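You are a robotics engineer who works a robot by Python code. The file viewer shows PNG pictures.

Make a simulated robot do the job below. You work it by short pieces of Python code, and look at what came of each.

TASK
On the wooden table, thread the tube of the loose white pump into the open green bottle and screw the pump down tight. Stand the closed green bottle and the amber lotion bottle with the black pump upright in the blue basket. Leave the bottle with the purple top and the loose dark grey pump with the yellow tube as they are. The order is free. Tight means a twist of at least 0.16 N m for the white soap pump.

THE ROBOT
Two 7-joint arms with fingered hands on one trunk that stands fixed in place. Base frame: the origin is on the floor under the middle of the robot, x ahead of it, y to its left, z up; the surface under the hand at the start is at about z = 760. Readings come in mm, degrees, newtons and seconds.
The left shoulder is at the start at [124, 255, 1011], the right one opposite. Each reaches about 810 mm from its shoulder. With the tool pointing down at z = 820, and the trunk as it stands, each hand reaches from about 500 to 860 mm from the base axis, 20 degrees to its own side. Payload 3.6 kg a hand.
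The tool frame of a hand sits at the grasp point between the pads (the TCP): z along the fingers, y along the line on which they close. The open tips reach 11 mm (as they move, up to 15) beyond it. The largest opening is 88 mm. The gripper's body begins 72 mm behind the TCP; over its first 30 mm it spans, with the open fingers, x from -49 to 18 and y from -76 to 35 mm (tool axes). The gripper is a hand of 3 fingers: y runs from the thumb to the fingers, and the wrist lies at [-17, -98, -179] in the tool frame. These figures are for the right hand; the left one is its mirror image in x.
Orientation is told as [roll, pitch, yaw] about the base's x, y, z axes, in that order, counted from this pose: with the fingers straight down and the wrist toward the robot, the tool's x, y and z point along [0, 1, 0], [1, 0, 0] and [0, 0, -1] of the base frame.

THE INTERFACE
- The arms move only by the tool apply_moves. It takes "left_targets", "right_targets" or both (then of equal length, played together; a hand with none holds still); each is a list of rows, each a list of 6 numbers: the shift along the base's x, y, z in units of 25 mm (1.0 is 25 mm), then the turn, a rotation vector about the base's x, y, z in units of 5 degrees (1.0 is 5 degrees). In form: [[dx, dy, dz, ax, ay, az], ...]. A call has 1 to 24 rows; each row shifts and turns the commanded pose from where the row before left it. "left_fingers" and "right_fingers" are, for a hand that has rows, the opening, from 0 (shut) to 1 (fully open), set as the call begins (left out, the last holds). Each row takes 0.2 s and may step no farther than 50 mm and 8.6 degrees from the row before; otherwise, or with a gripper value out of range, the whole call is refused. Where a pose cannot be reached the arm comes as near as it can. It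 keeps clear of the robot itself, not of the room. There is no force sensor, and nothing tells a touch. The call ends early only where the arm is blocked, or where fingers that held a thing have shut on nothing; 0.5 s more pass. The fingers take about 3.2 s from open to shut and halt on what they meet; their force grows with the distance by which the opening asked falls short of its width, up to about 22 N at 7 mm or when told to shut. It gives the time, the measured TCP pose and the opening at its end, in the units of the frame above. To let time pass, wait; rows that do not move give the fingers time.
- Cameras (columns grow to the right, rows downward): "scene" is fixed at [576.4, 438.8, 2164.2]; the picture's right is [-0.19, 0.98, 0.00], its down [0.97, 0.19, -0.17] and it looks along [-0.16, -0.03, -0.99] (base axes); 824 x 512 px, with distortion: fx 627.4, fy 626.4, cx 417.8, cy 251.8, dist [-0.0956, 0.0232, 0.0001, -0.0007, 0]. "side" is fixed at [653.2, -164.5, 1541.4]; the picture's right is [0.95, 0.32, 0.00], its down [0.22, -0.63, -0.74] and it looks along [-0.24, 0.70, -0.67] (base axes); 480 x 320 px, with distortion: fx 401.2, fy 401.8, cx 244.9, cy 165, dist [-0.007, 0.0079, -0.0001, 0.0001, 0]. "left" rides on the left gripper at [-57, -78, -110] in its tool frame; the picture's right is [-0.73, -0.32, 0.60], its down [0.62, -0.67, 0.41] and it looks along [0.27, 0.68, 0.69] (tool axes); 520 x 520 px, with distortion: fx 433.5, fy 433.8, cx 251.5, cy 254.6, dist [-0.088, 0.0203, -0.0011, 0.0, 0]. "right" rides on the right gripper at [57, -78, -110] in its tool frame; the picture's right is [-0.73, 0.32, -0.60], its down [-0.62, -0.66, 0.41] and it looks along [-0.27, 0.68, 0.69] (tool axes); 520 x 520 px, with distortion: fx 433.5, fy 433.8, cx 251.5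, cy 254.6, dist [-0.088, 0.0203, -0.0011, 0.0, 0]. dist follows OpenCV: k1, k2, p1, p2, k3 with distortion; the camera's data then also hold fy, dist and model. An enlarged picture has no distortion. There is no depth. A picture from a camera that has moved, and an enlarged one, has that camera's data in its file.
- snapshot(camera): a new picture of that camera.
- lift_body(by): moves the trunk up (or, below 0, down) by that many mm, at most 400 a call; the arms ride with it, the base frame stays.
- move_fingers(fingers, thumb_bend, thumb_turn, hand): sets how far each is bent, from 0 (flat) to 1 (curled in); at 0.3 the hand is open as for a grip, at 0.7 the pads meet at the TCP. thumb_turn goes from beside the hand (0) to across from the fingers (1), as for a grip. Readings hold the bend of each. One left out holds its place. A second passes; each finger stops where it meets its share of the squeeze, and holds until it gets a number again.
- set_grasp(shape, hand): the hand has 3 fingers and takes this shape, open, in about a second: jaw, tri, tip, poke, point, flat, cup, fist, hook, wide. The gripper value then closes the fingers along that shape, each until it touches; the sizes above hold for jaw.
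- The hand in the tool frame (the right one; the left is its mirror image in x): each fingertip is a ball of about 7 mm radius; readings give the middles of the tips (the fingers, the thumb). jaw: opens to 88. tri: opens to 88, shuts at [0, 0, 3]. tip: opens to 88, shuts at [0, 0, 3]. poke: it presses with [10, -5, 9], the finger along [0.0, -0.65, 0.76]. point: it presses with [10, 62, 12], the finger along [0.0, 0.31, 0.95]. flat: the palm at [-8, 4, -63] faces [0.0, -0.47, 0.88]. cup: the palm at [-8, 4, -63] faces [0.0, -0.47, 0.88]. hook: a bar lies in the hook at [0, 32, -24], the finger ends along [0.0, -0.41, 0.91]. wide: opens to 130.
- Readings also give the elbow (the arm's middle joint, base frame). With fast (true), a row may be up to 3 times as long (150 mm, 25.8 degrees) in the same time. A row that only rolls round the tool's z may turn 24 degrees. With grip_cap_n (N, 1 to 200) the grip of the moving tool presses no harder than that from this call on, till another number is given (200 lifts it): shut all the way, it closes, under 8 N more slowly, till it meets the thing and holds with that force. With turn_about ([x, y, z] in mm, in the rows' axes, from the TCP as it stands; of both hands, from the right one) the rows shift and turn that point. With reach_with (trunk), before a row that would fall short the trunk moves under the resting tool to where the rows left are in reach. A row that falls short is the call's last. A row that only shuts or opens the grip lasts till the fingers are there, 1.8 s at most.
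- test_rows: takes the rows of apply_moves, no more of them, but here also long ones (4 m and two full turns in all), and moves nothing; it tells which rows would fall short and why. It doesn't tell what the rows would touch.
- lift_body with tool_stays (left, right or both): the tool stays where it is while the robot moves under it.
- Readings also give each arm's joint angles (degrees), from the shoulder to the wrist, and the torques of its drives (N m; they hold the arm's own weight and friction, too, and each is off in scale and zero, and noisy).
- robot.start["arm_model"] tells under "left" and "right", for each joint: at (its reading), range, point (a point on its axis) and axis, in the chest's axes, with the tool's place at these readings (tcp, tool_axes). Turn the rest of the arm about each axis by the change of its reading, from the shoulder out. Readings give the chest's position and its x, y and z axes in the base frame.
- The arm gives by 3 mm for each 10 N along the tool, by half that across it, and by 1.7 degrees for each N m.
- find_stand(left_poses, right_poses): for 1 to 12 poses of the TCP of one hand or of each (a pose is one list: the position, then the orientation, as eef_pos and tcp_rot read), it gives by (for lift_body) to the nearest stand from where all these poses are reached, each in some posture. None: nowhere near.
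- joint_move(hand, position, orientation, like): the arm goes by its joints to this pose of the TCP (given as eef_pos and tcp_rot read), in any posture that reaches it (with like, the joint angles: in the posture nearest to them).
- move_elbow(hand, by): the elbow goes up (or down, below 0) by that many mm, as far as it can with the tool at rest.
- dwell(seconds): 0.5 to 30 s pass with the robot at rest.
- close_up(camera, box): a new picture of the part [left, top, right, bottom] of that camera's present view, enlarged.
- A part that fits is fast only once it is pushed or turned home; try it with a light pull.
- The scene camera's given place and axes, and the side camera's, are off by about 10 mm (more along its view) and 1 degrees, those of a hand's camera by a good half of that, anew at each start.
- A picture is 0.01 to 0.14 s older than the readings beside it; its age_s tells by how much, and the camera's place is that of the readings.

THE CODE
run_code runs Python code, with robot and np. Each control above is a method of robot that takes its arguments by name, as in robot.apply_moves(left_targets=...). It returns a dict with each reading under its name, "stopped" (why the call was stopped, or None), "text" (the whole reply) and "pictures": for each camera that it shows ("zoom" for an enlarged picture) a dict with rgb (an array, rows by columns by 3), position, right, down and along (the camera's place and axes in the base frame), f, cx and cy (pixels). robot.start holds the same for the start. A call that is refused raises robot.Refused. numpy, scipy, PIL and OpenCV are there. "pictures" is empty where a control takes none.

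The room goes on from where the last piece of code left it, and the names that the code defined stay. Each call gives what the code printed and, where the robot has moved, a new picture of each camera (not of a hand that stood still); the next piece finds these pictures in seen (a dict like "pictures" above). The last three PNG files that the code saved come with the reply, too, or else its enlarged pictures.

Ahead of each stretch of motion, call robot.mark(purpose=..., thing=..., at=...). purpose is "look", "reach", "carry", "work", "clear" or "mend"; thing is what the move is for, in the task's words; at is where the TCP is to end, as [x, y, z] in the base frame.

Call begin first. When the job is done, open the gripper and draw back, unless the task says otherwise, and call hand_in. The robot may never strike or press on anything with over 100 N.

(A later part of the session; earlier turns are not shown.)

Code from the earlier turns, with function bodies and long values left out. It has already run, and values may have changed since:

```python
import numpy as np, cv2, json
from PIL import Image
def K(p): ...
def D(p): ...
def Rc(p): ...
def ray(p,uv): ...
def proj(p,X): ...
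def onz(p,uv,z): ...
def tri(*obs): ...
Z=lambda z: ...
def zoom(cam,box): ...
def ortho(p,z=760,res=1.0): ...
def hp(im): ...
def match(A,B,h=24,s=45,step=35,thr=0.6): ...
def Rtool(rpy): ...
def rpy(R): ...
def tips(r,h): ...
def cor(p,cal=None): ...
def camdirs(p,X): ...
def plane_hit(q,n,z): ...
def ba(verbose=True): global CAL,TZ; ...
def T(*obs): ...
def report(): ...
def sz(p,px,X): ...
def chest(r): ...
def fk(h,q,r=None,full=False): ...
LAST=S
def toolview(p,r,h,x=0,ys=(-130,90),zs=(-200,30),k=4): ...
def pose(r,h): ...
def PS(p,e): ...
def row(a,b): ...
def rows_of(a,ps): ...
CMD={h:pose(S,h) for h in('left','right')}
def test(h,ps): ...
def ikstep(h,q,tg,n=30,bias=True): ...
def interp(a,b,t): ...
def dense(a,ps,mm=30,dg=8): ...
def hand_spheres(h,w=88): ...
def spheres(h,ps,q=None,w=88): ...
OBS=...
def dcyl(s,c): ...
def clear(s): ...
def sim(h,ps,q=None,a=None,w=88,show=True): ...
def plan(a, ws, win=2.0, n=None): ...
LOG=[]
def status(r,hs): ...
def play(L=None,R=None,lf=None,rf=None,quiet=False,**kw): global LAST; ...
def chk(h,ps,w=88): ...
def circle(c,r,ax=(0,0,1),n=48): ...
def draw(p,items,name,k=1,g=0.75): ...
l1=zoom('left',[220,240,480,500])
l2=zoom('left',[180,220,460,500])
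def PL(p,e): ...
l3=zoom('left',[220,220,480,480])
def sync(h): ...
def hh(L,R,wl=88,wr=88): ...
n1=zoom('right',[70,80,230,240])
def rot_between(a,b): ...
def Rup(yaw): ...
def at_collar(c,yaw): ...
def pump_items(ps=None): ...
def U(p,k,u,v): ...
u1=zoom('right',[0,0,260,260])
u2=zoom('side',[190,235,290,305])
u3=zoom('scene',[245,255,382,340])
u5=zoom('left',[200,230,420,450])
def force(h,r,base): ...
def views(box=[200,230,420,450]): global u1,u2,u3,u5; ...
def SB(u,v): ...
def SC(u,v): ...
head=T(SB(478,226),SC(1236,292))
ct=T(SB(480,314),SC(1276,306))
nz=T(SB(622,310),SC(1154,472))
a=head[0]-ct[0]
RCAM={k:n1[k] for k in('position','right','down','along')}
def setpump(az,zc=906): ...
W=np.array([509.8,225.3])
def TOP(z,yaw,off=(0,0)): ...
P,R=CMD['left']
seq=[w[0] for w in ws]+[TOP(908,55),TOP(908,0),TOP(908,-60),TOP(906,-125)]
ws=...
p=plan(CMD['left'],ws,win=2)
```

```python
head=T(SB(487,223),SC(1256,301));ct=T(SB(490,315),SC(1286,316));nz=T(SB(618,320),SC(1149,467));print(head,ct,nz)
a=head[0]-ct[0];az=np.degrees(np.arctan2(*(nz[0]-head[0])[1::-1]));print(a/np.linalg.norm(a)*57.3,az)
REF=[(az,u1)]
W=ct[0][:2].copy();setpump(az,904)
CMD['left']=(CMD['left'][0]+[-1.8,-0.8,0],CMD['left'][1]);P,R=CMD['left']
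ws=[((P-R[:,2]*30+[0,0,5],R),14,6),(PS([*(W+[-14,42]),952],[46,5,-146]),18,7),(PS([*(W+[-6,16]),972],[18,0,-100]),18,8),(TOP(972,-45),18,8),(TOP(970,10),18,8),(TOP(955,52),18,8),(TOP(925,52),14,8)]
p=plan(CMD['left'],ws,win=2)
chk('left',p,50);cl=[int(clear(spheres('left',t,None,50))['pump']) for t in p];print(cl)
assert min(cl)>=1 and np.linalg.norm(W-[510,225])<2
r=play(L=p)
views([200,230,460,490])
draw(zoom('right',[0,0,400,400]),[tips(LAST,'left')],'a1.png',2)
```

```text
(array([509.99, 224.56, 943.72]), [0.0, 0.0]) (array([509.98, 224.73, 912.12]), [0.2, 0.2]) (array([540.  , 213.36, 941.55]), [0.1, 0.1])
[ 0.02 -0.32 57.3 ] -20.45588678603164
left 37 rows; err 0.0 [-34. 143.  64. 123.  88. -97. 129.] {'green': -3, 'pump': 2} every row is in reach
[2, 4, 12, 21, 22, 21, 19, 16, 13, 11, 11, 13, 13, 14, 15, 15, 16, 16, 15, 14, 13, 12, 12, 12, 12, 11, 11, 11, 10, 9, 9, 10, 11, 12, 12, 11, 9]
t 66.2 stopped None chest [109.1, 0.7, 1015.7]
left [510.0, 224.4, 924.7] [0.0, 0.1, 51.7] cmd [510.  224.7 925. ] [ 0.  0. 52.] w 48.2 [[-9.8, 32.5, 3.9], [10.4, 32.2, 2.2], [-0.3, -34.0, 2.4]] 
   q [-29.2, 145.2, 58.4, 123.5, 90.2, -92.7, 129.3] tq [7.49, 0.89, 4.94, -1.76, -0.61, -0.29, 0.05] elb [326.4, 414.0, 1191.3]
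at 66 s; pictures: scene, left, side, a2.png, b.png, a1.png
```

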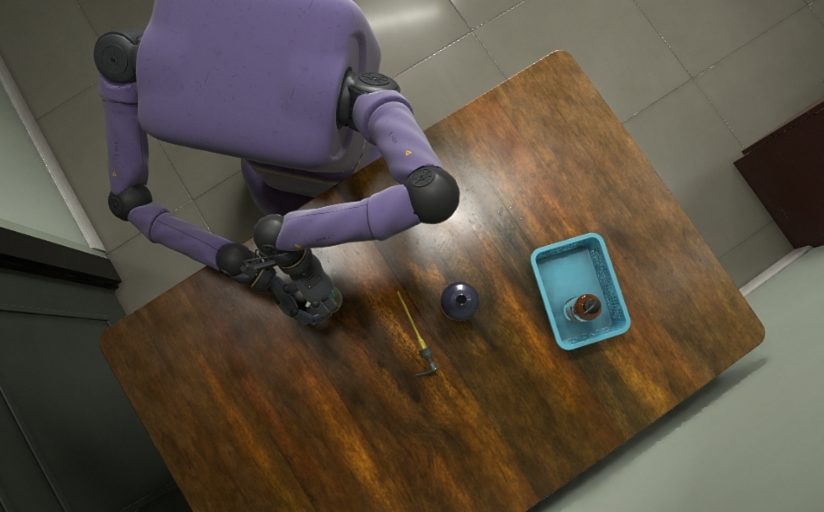

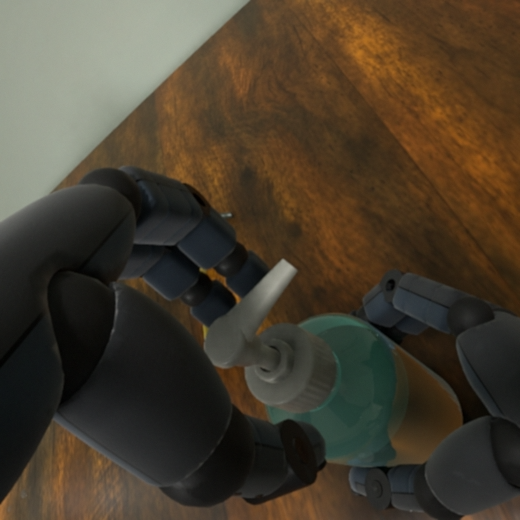

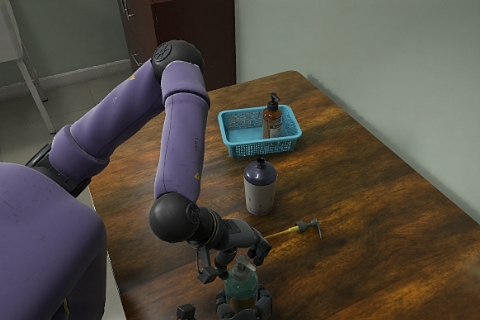

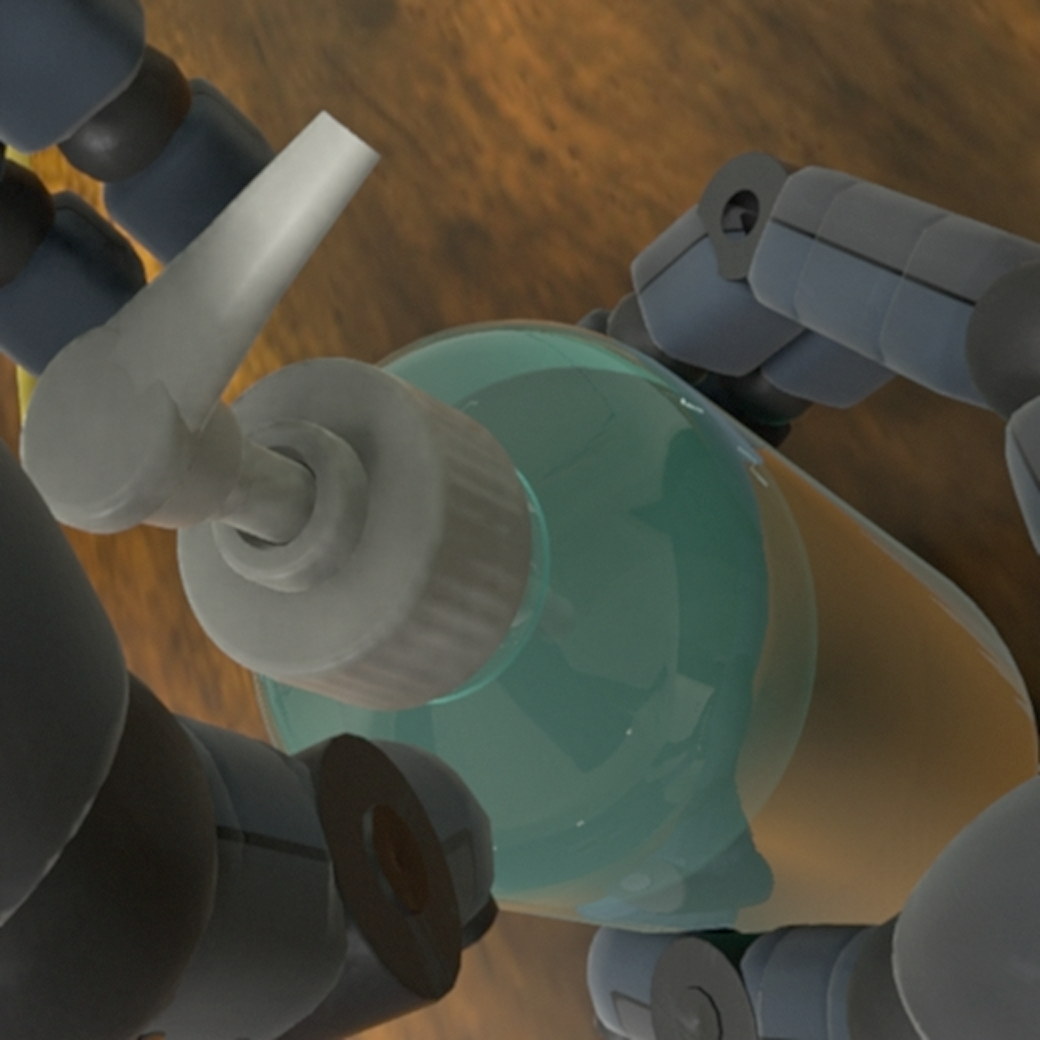

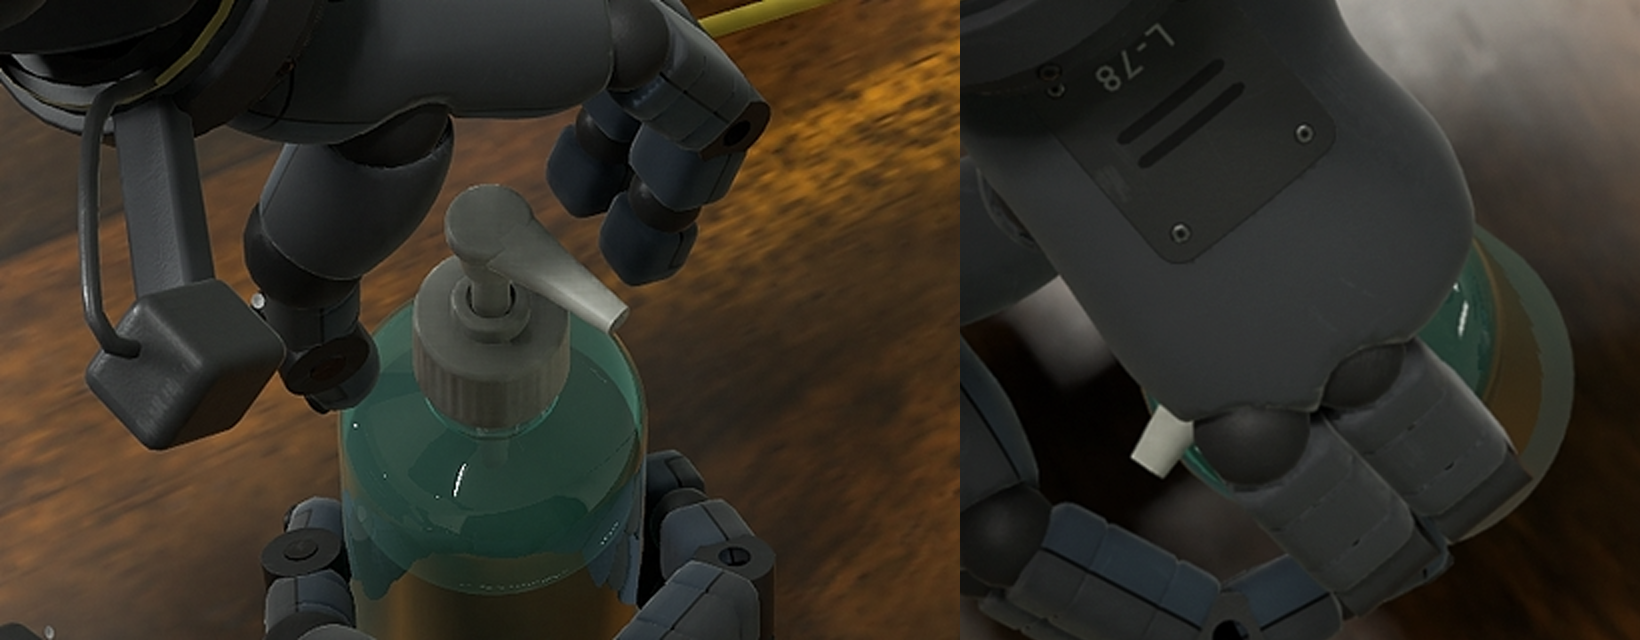

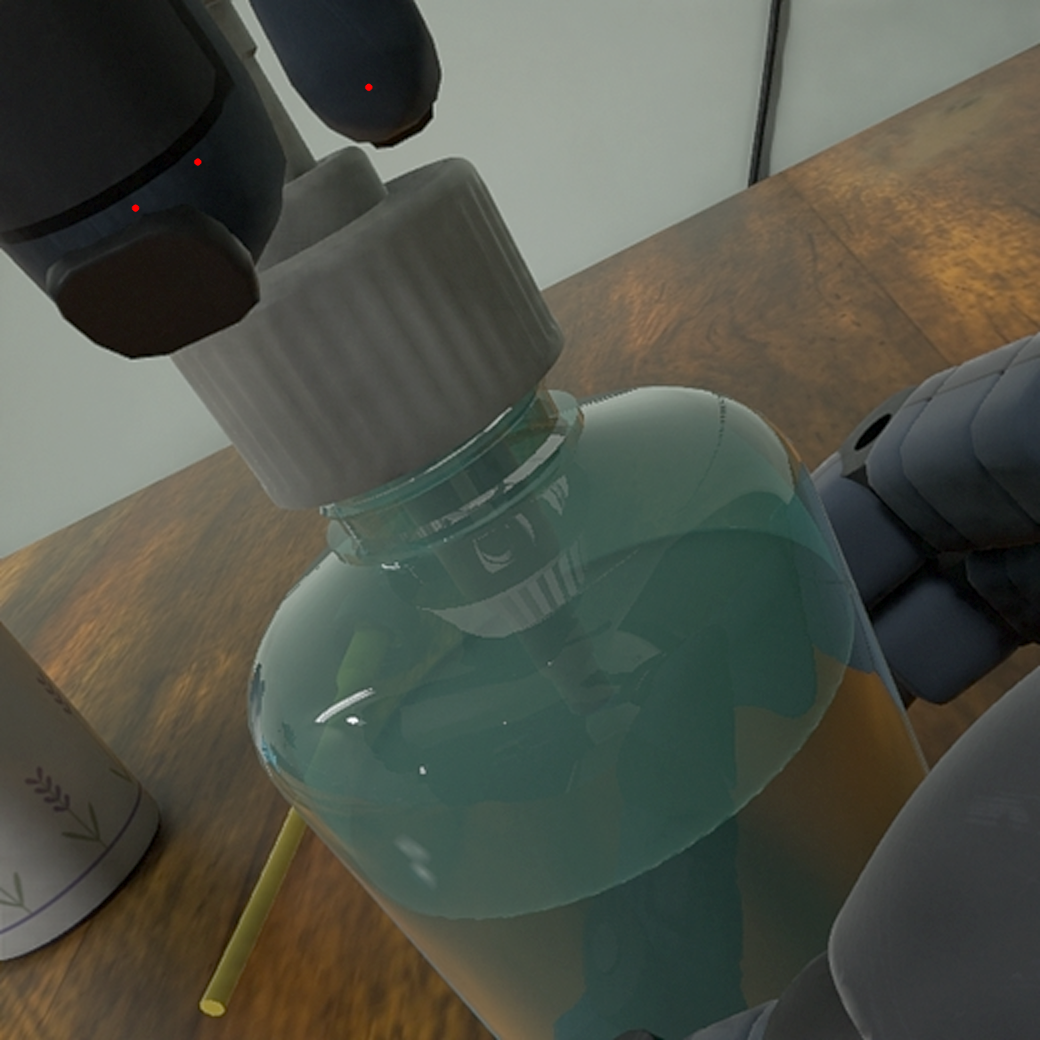

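```python
def in_tool(pu,zt,r=None):
    P,R=pose(r or LAST,'left');o,d=ray(cor(pu[0]),pu[1]);o=R.T@(o-P);d=R.T@d;return o+d*(zt-o[2])/d[2]
c1=in_tool(U(u5,2,308,516),924.8-912.1);c2=in_tool(U(u5,2,98,428),924.8-943.7);print(c1,c2)
assert np.abs(c1[:2]).max()<2.5
r=play(L=plan(CMD['left'],[(TOP(906,52),10,8)],win=1.5),lf=0.42);B1=r
r=play(L=[CMD['left']],lf=0.0);print(force('left',r,B1))
views([170,230,430,490])
```

```text
[-2.5   0.24 12.7 ] [ -2.63  -0.16 -18.9 ]
Traceback (most recent call last):
  File "code45", line 5, in <module>
    assert np.abs(c1[:2]).max()<2.5
           ^^^^^^^^^^^^^^^^^^^^^^^^
AssertionError
at 66 s; pictures: none, as the robot has not moved
```

```python
def FIX(p): q=dict(p);q.update(RCAM);return q
def ball(p,c,rad=8):
    q=cor(p);return circle(c,rad,np.array(c)-q['position'],32)
P,R=CMD['left'];tp=P+np.array([[-10,32.3,3.3],[10,32.3,3.3],[0,-33,2.8]])@R.T
v1=FIX(zoom('right',[0,0,260,260]));v2=zoom('side',[205,245,285,298])
cit=[circle([*W,912.1],15.0),circle([*W,894.5],15.7)]
draw(v1,[ball(v1,t) for t in tp]+cit,'a1.png',2,.55);draw(v2,[ball(v2,t) for t in tp]+cit,'b.png',3,.55)
print(in_tool(U(l2,2,275,505),-4.3,LOG[2]),in_tool(U(l1,2,459,581),958.5-898,LOG[0]),in_tool(U(l3,2,262,607),926.5-905.5,[l for l in LOG if l['time_s']==21.5][0]))
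```

```text
[-2.58 -3.56 -4.3 ] [-1.14  0.63 60.5 ] [ 0.25 -1.61 21.  ]
at 66 s; pictures: a1.png, b.png
```

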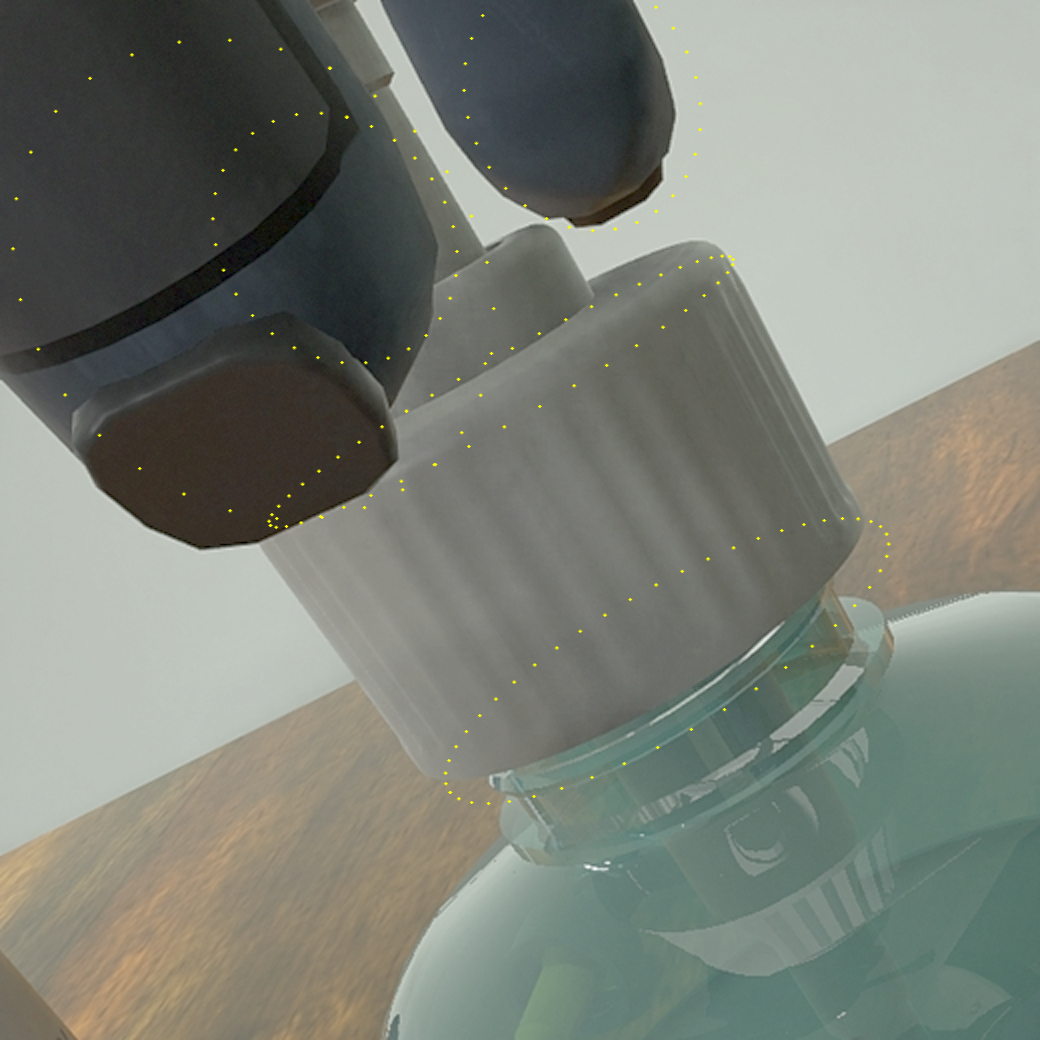

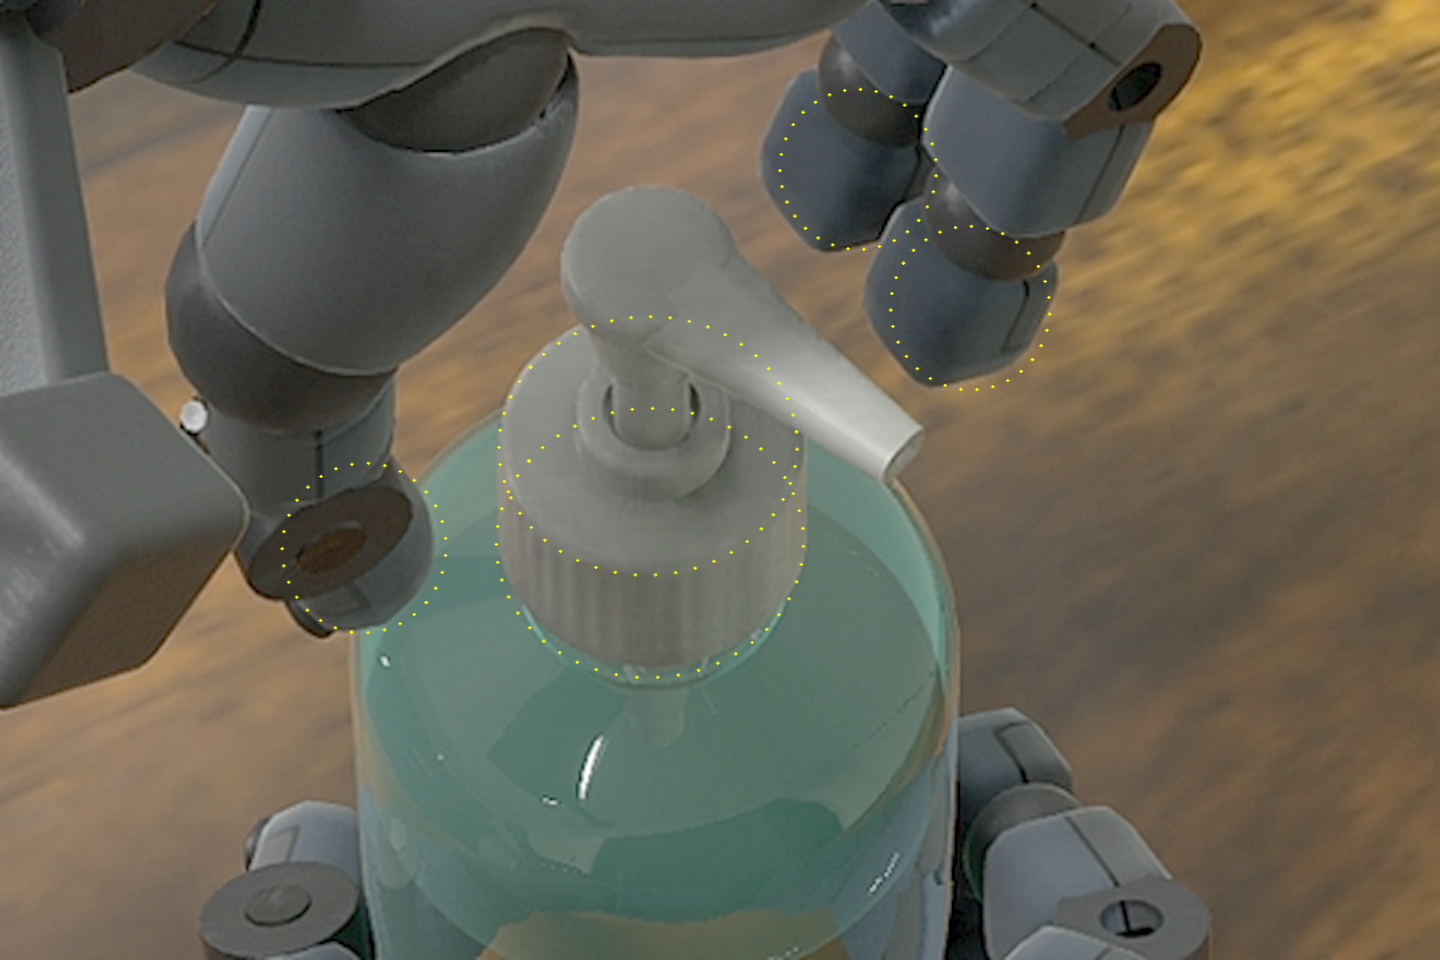

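```python
P,R=CMD['left'];CMD['left']=(P+1.7*R[:,0]-0.3*R[:,1],R);OC=(0,-1.3)
r=play(L=plan(CMD['left'],[(TOP(906,52,OC),10,8)],win=1.5),lf=0.42);B1=r
u5=zoom('left',[170,230,430,490]);im0=draw(u5,[],None,1,.6)
r=play(L=[CMD['left']],lf=0.0);print(force('left',r,B1))
def views2(extra=None):
    global u1,u2,u3,u5
    u1=FIX(zoom('right',[0,0,260,260]));u2=zoom('side',[190,235,290,305]);u3=zoom('scene',[245,255,382,340]);u5=zoom('left',[170,230,430,490])
    draw(u1,[],'a1.png',2,.6);draw(u5,[],'a2.png',2,.6)
    Image.fromarray(np.hstack([draw(u2,[],None,2,.7),draw(u3,[],None,2,.8)[150:790,560:1240]])).save('b.png')
    print('right tq',LAST['right_joint torques'],LAST['right_fingertips'],LAST['right_tcp_rot'])
views2()
```

```text
t 67.4 stopped None chest [108.9, 1.6, 1014.5]
left [511.6, 224.8, 907.1] [0.1, 0.1, 51.7] cmd [510.8 225.8 906. ] [ 0.  0. 52.] w 36.5 [[-10.3, 27.2, 2.7], [10.0, 25.7, 3.5], [0.8, -25.5, 1.9]] 
   q [-33.8, 144.0, 60.3, 124.2, 86.7, -94.2, 130.9] tq [8.04, 1.7, 5.5, -1.33, -0.48, -0.3, 0.06] elb [337.2, 416.0, 1172.2]
t 68.8 stopped None chest [108.9, 1.6, 1014.5]
left [511.5, 225.1, 906.7] [0.1, 0.1, 51.7] cmd [510.8 225.8 906. ] [ 0.  0. 52.] w 20.7 [[-9.6, 17.5, 2.4], [10.0, 16.8, 2.6], [-1.3, -20.1, 2.0]] 
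   q [-33.8, 143.9, 60.2, 124.2, 86.6, -94.2, 130.8] tq [8.08, 1.18, 5.18, -1.57, -0.55, -0.37, 0.02] elb [337.2, 416.0, 1172.2]
[-0.44 -0.7   0.42]
right tq [12.54, -4.67, 6.29, 3.13, 0.01, -0.74, -0.04] [[9.8, 34.2, 4.1], [-9.5, 34.6, 3.3], [0.4, -38.0, 3.0]] [65.1, -0.2, 20.0]
at 69 s; pictures: scene, left, side, a1.png, a2.png, b.png
```

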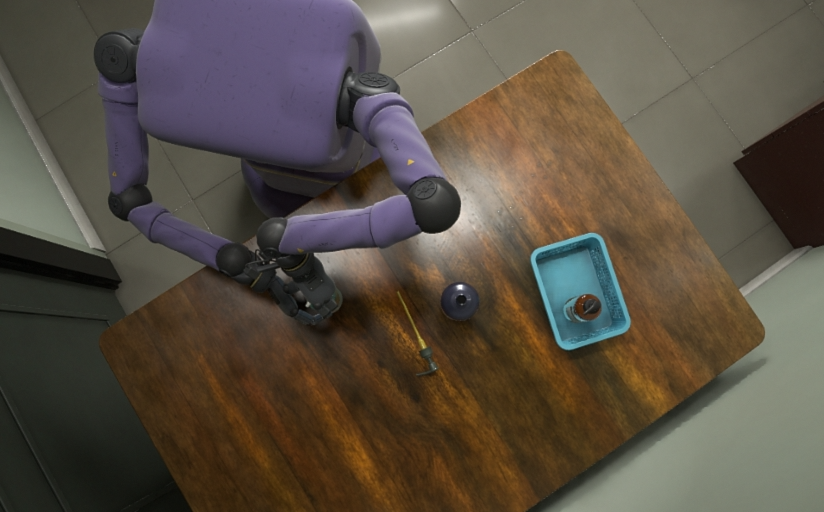

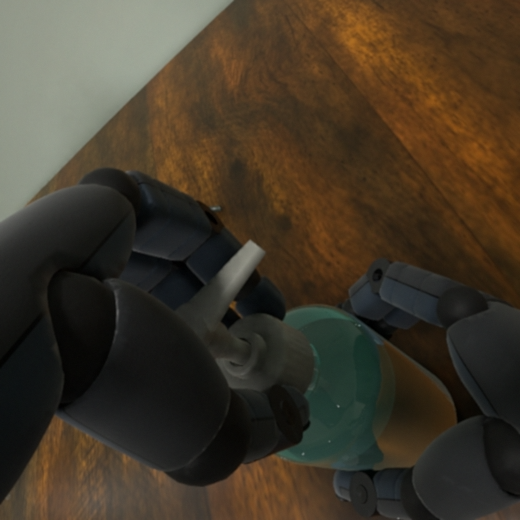

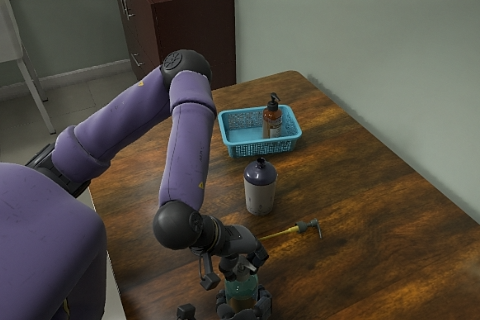

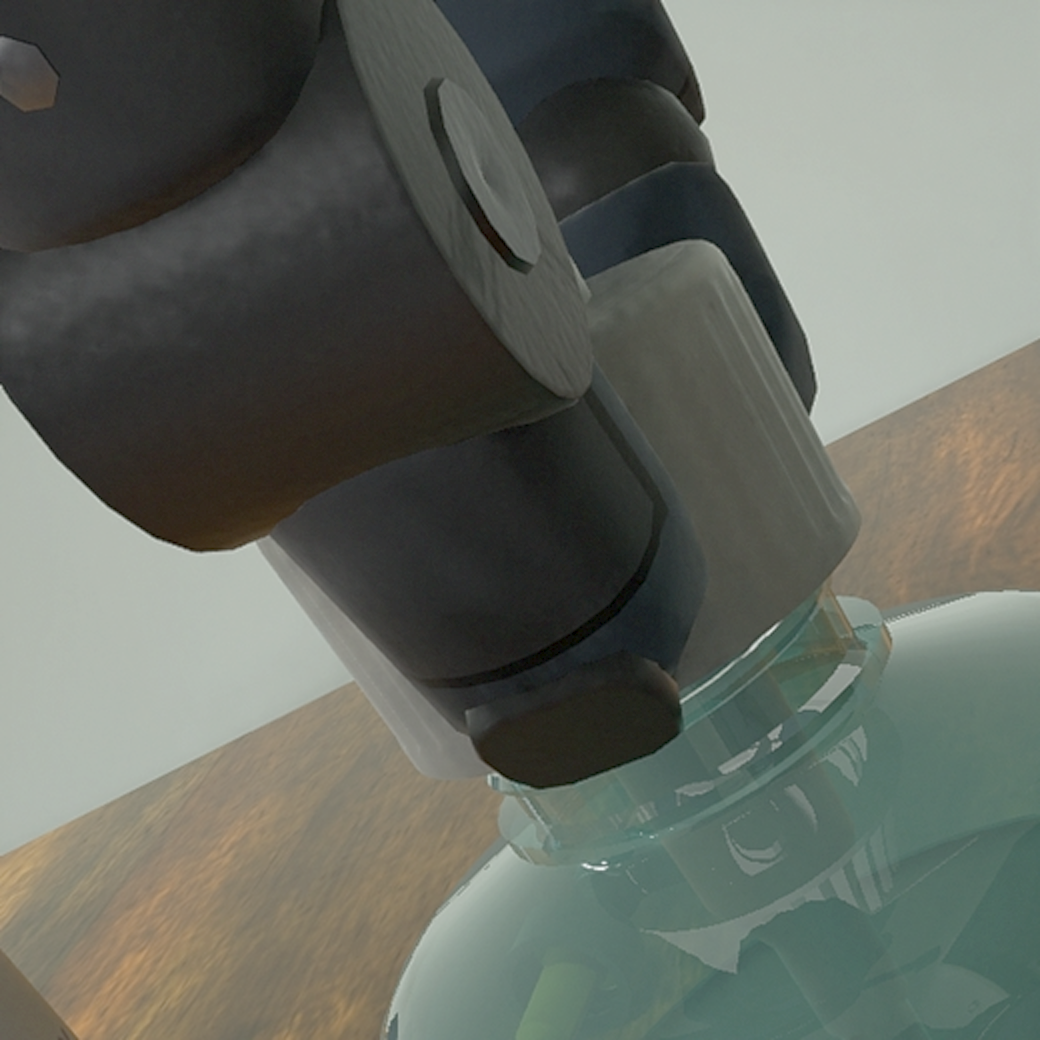

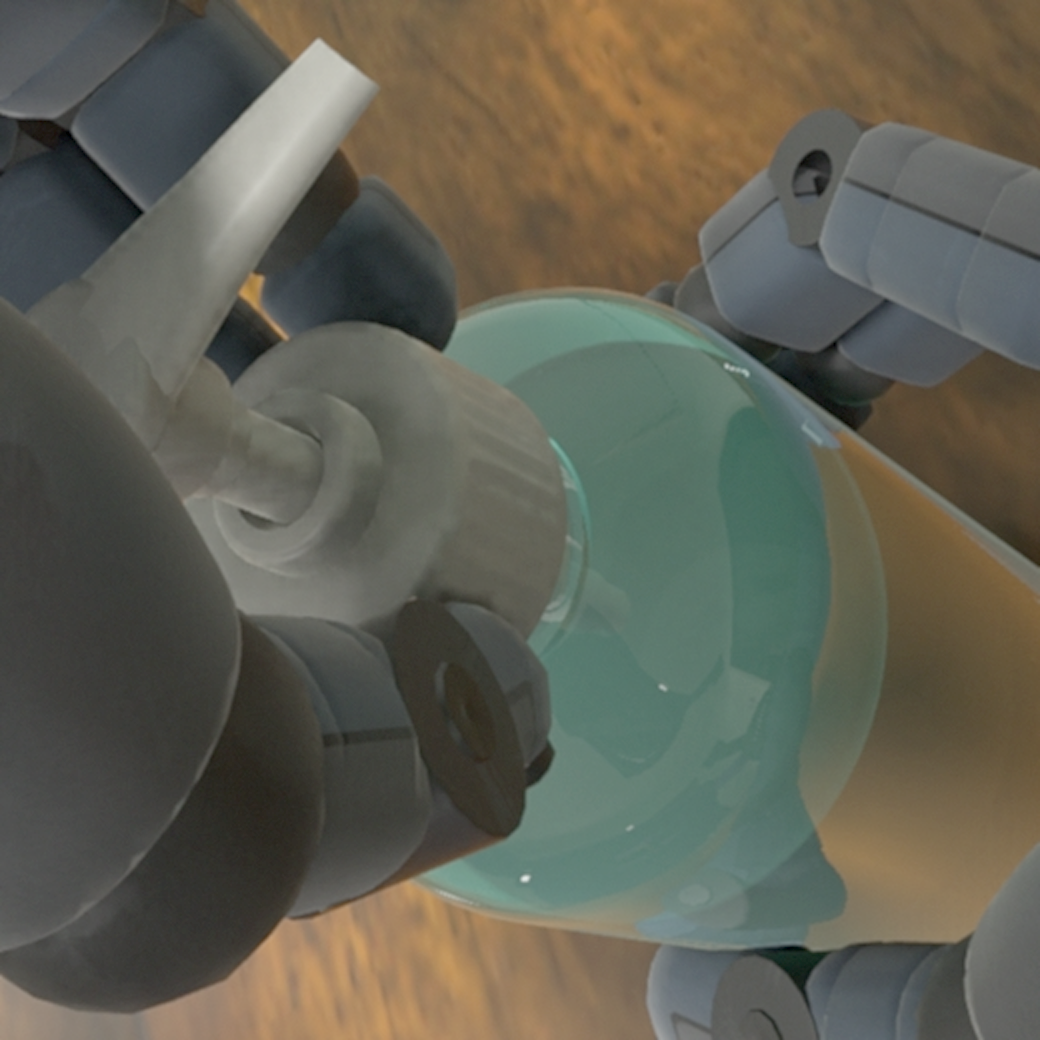

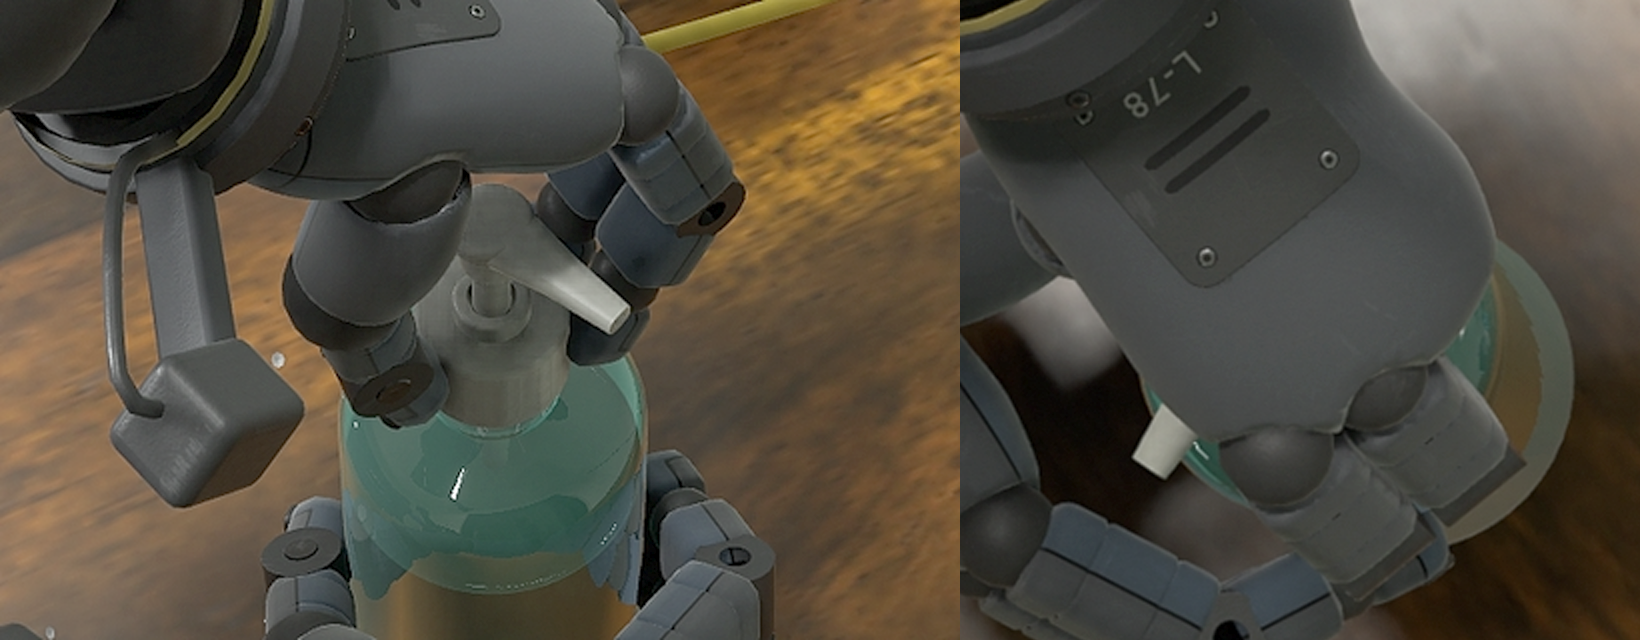

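```python
def stroke(y0,y1,z0,z1,dg=8.3):
    n=int(np.ceil(abs(y1-y0)/dg))+1;v=np.ones(n);v[0]=v[-1]=.5;s=np.cumsum(v)/v.sum()
    return [TOP(z0+(z1-z0)*t,y0+(y1-y0)*t,OC) for t in s]
p=stroke(52,-128,905.6,903.6);chk('left',p,30);print(min(hh(p,[CMD['right']],30,58)))
r=play(L=p);views2()
```

```text
left 23 rows; err 0.0 [-51. 134.  70.  90. 143. -85. -90.] {'green': -2, 'pump': -5} every row is in reach
29
t 73.8 stopped None chest [108.8, 1.7, 1014.8]
left [509.7, 222.4, 903.1] [0.4, -0.2, -127.9] cmd [509.2 223.7 903.6] [   0.    0. -128.] w 20.9 [[-9.6, 17.5, 2.4], [10.0, 16.8, 2.6], [0.1, -19.3, 2.2]] 
   q [-54.2, 133.2, 74.6, 91.2, 140.4, -86.3, -87.1] tq [8.75, 2.57, 6.62, -0.29, 0.97, 0.42, -0.02] elb [348.8, 461.0, 1081.5]
right tq [12.61, -5.64, 5.62, 2.77, 0.14, -0.7, -0.1] [[9.8, 34.2, 4.1], [-9.5, 34.6, 3.3], [0.4, -38.4, 2.2]] [65.1, -0.2, 19.9]
at 74 s; pictures: scene, left, side, a1.png, a2.png, b.png
```

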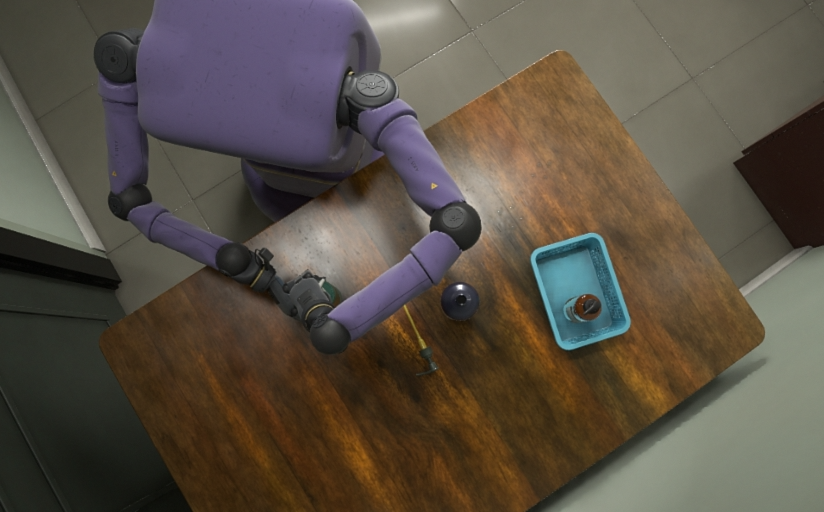

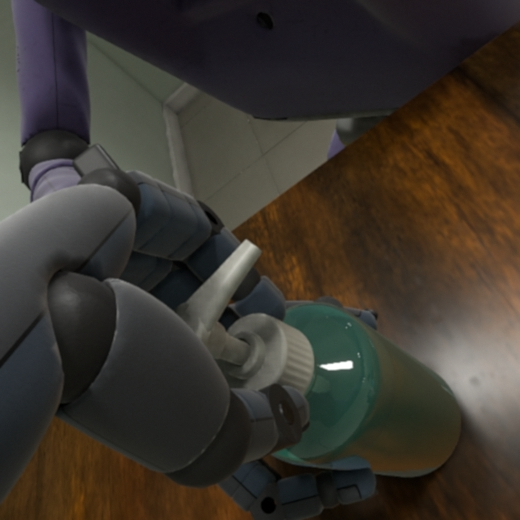

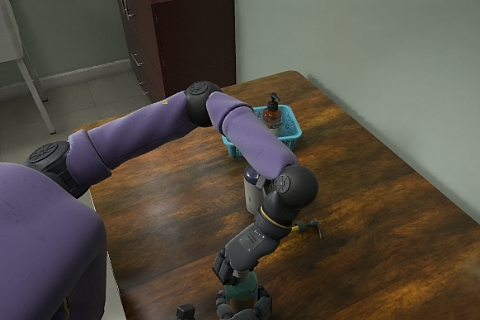

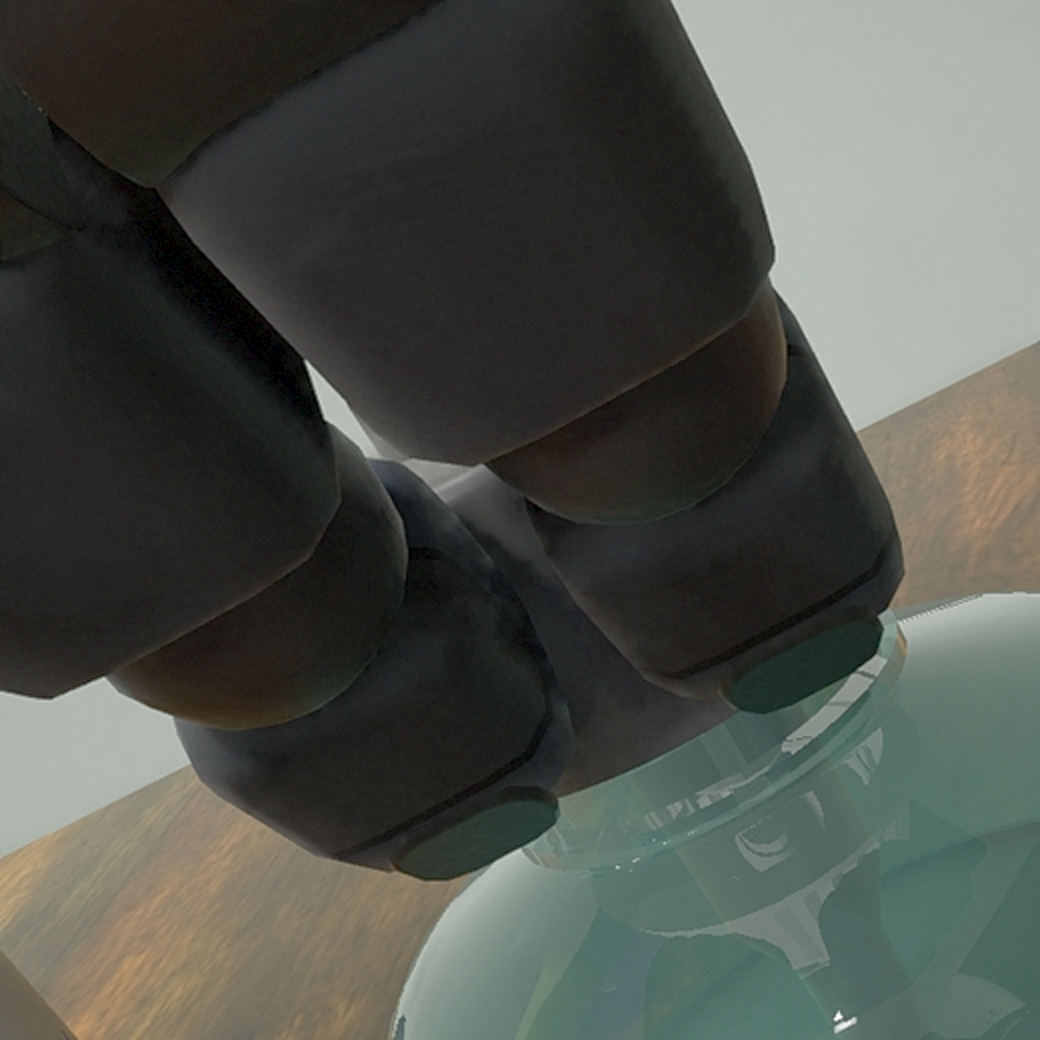

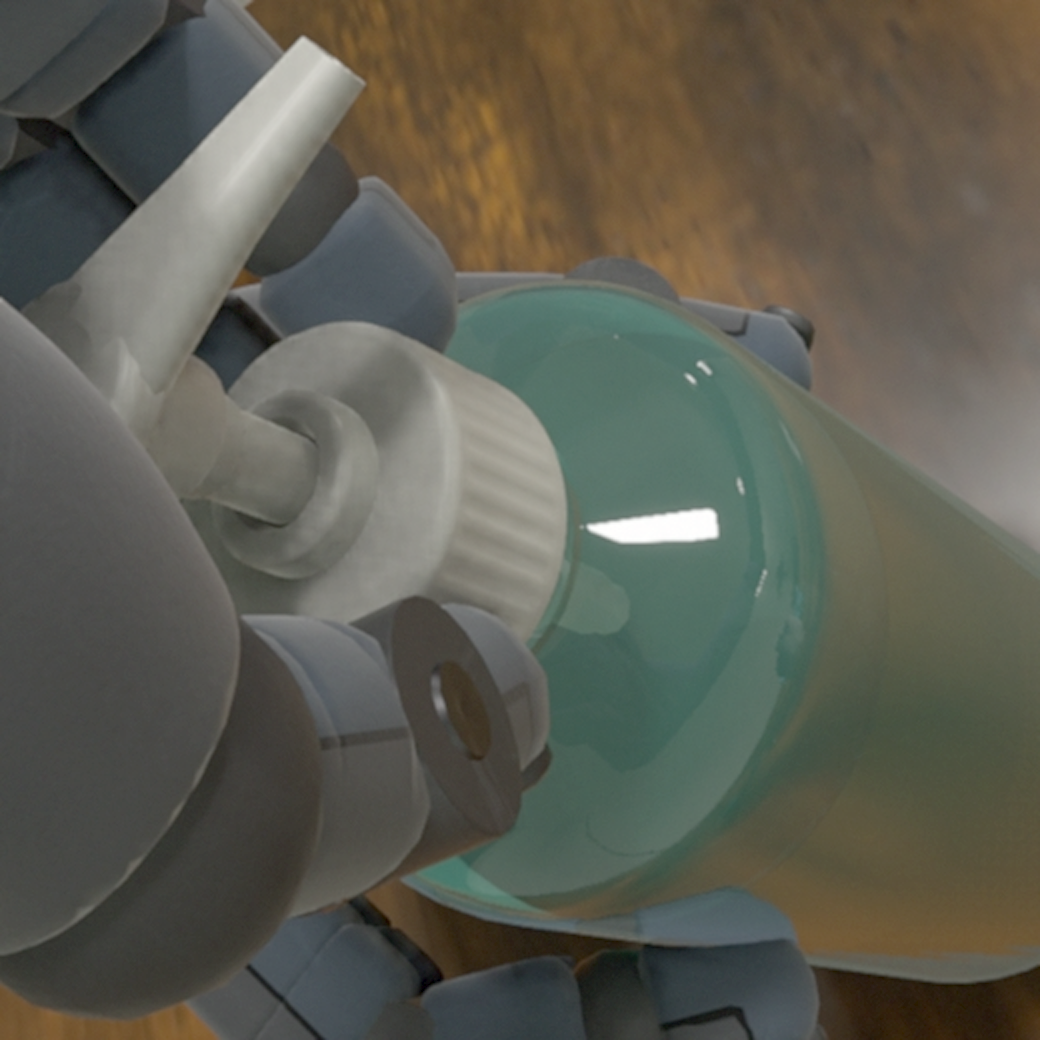

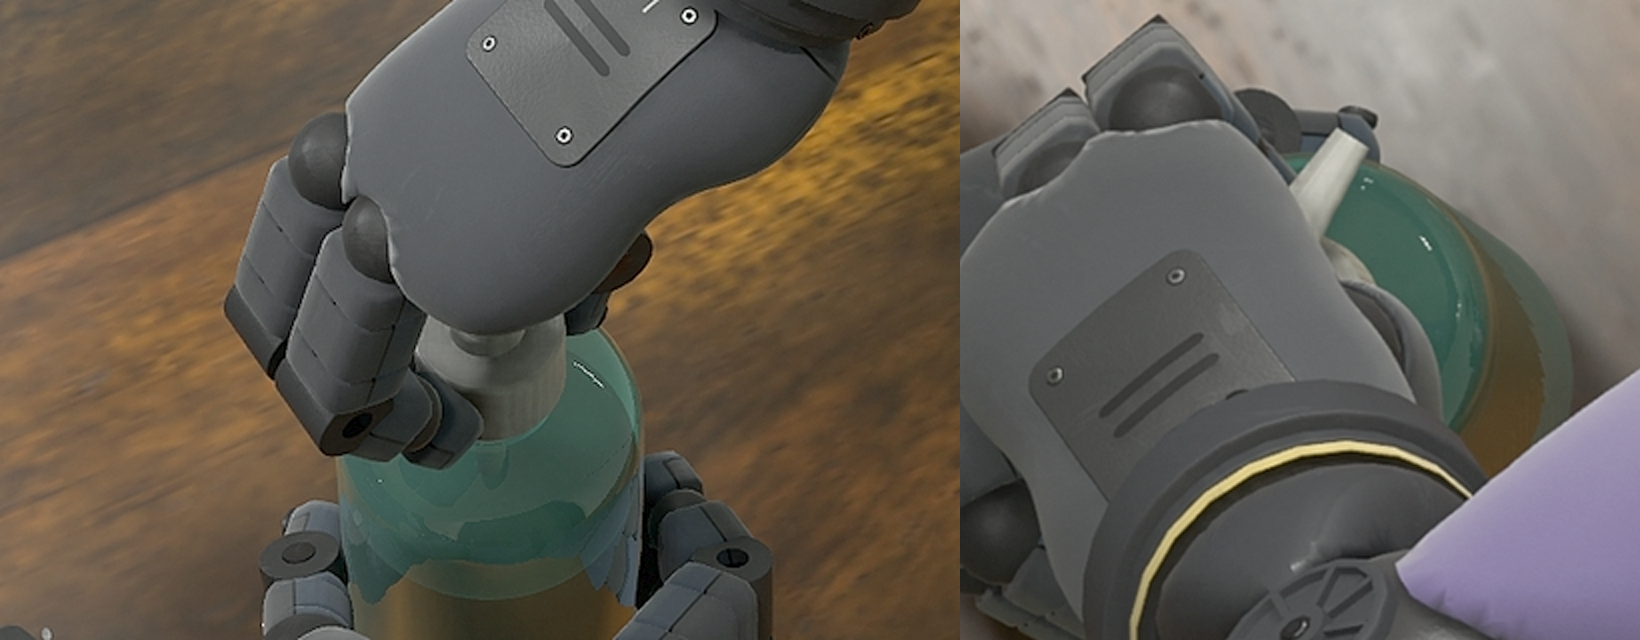

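```python
def rewind(y0,y1,z1,az,zc):
    setpump(az,zc);zt=zc+62
    ws=[(TOP(zt-35,y0+14,OC),14,8.3),(TOP(zt,y0+48,OC),14,8.3),(TOP(zt,(y0+y1)/2+16,OC),14,8.3),(TOP(zt,y1-16,OC),14,8.3),(TOP(zt-28,y1,OC),14,8.3),(TOP(z1,y1,OC),13,8.3)]
    p=plan(CMD['left'],ws,win=1.5);cl=[int(clear(spheres('left',t,None,44))['pump']) for t in p];print(cl);chk('left',p,44)
    return p
p=rewind(-128,52,904.6,161,901)
r=play(L=[CMD['left']],lf=0.5)
r=play(L=p);B1=r
views2()
```

```text
[2, 6, 8, 9, 9, 13, 16, 16, 14, 12, 11, 10, 10, 10, 10, 10, 11, 12, 14, 15, 14, 9, 9, 6, 2, 2]
left 26 rows; err 0.0 [-36. 143.  62. 124.  85. -96. 131.] {'green': 4, 'pump': 2} every row is in reach
t 75.0 stopped None chest [108.9, 1.8, 1014.8]
left [509.5, 222.0, 904.4] [0.1, 0.0, -127.9] cmd [509.2 223.7 903.6] [   0.    0. -128.] w 44.1 [[-9.8, 29.1, 2.8], [10.2, 29.3, 2.7], [-0.2, -31.0, 2.8]] 
   q [-54.2, 133.3, 74.6, 91.4, 140.2, -86.2, -86.8] tq [9.72, 0.75, 6.82, -0.88, 0.64, -0.07, 0.05] elb [345.1, 464.4, 1084.0]
t 80.9 stopped None chest [108.8, 1.7, 1014.9]
left [511.8, 224.1, 904.0] [-0.1, 0.2, 51.8] cmd [510.8 225.8 904.6] [ 0.  0. 52.] w 44.1 [[-9.8, 29.1, 2.8], [10.2, 29.3, 2.7], [-0.6, -30.1, 2.2]] 
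   q [-33.2, 144.6, 59.0, 124.2, 86.8, -93.0, 131.5] tq [8.05, 1.22, 5.34, -1.29, -0.57, -0.28, 0.04] elb [338.3, 413.8, 1176.1]
right tq [12.66, -5.09, 6.35, 2.9, 0.09, -0.76, -0.01] [[9.8, 34.2, 4.1], [-9.5, 34.6, 3.3], [0.6, -38.0, 3.0]] [65.1, -0.3, 19.9]
at 81 s; pictures: scene, left, side, a1.png, a2.png, b.png
```

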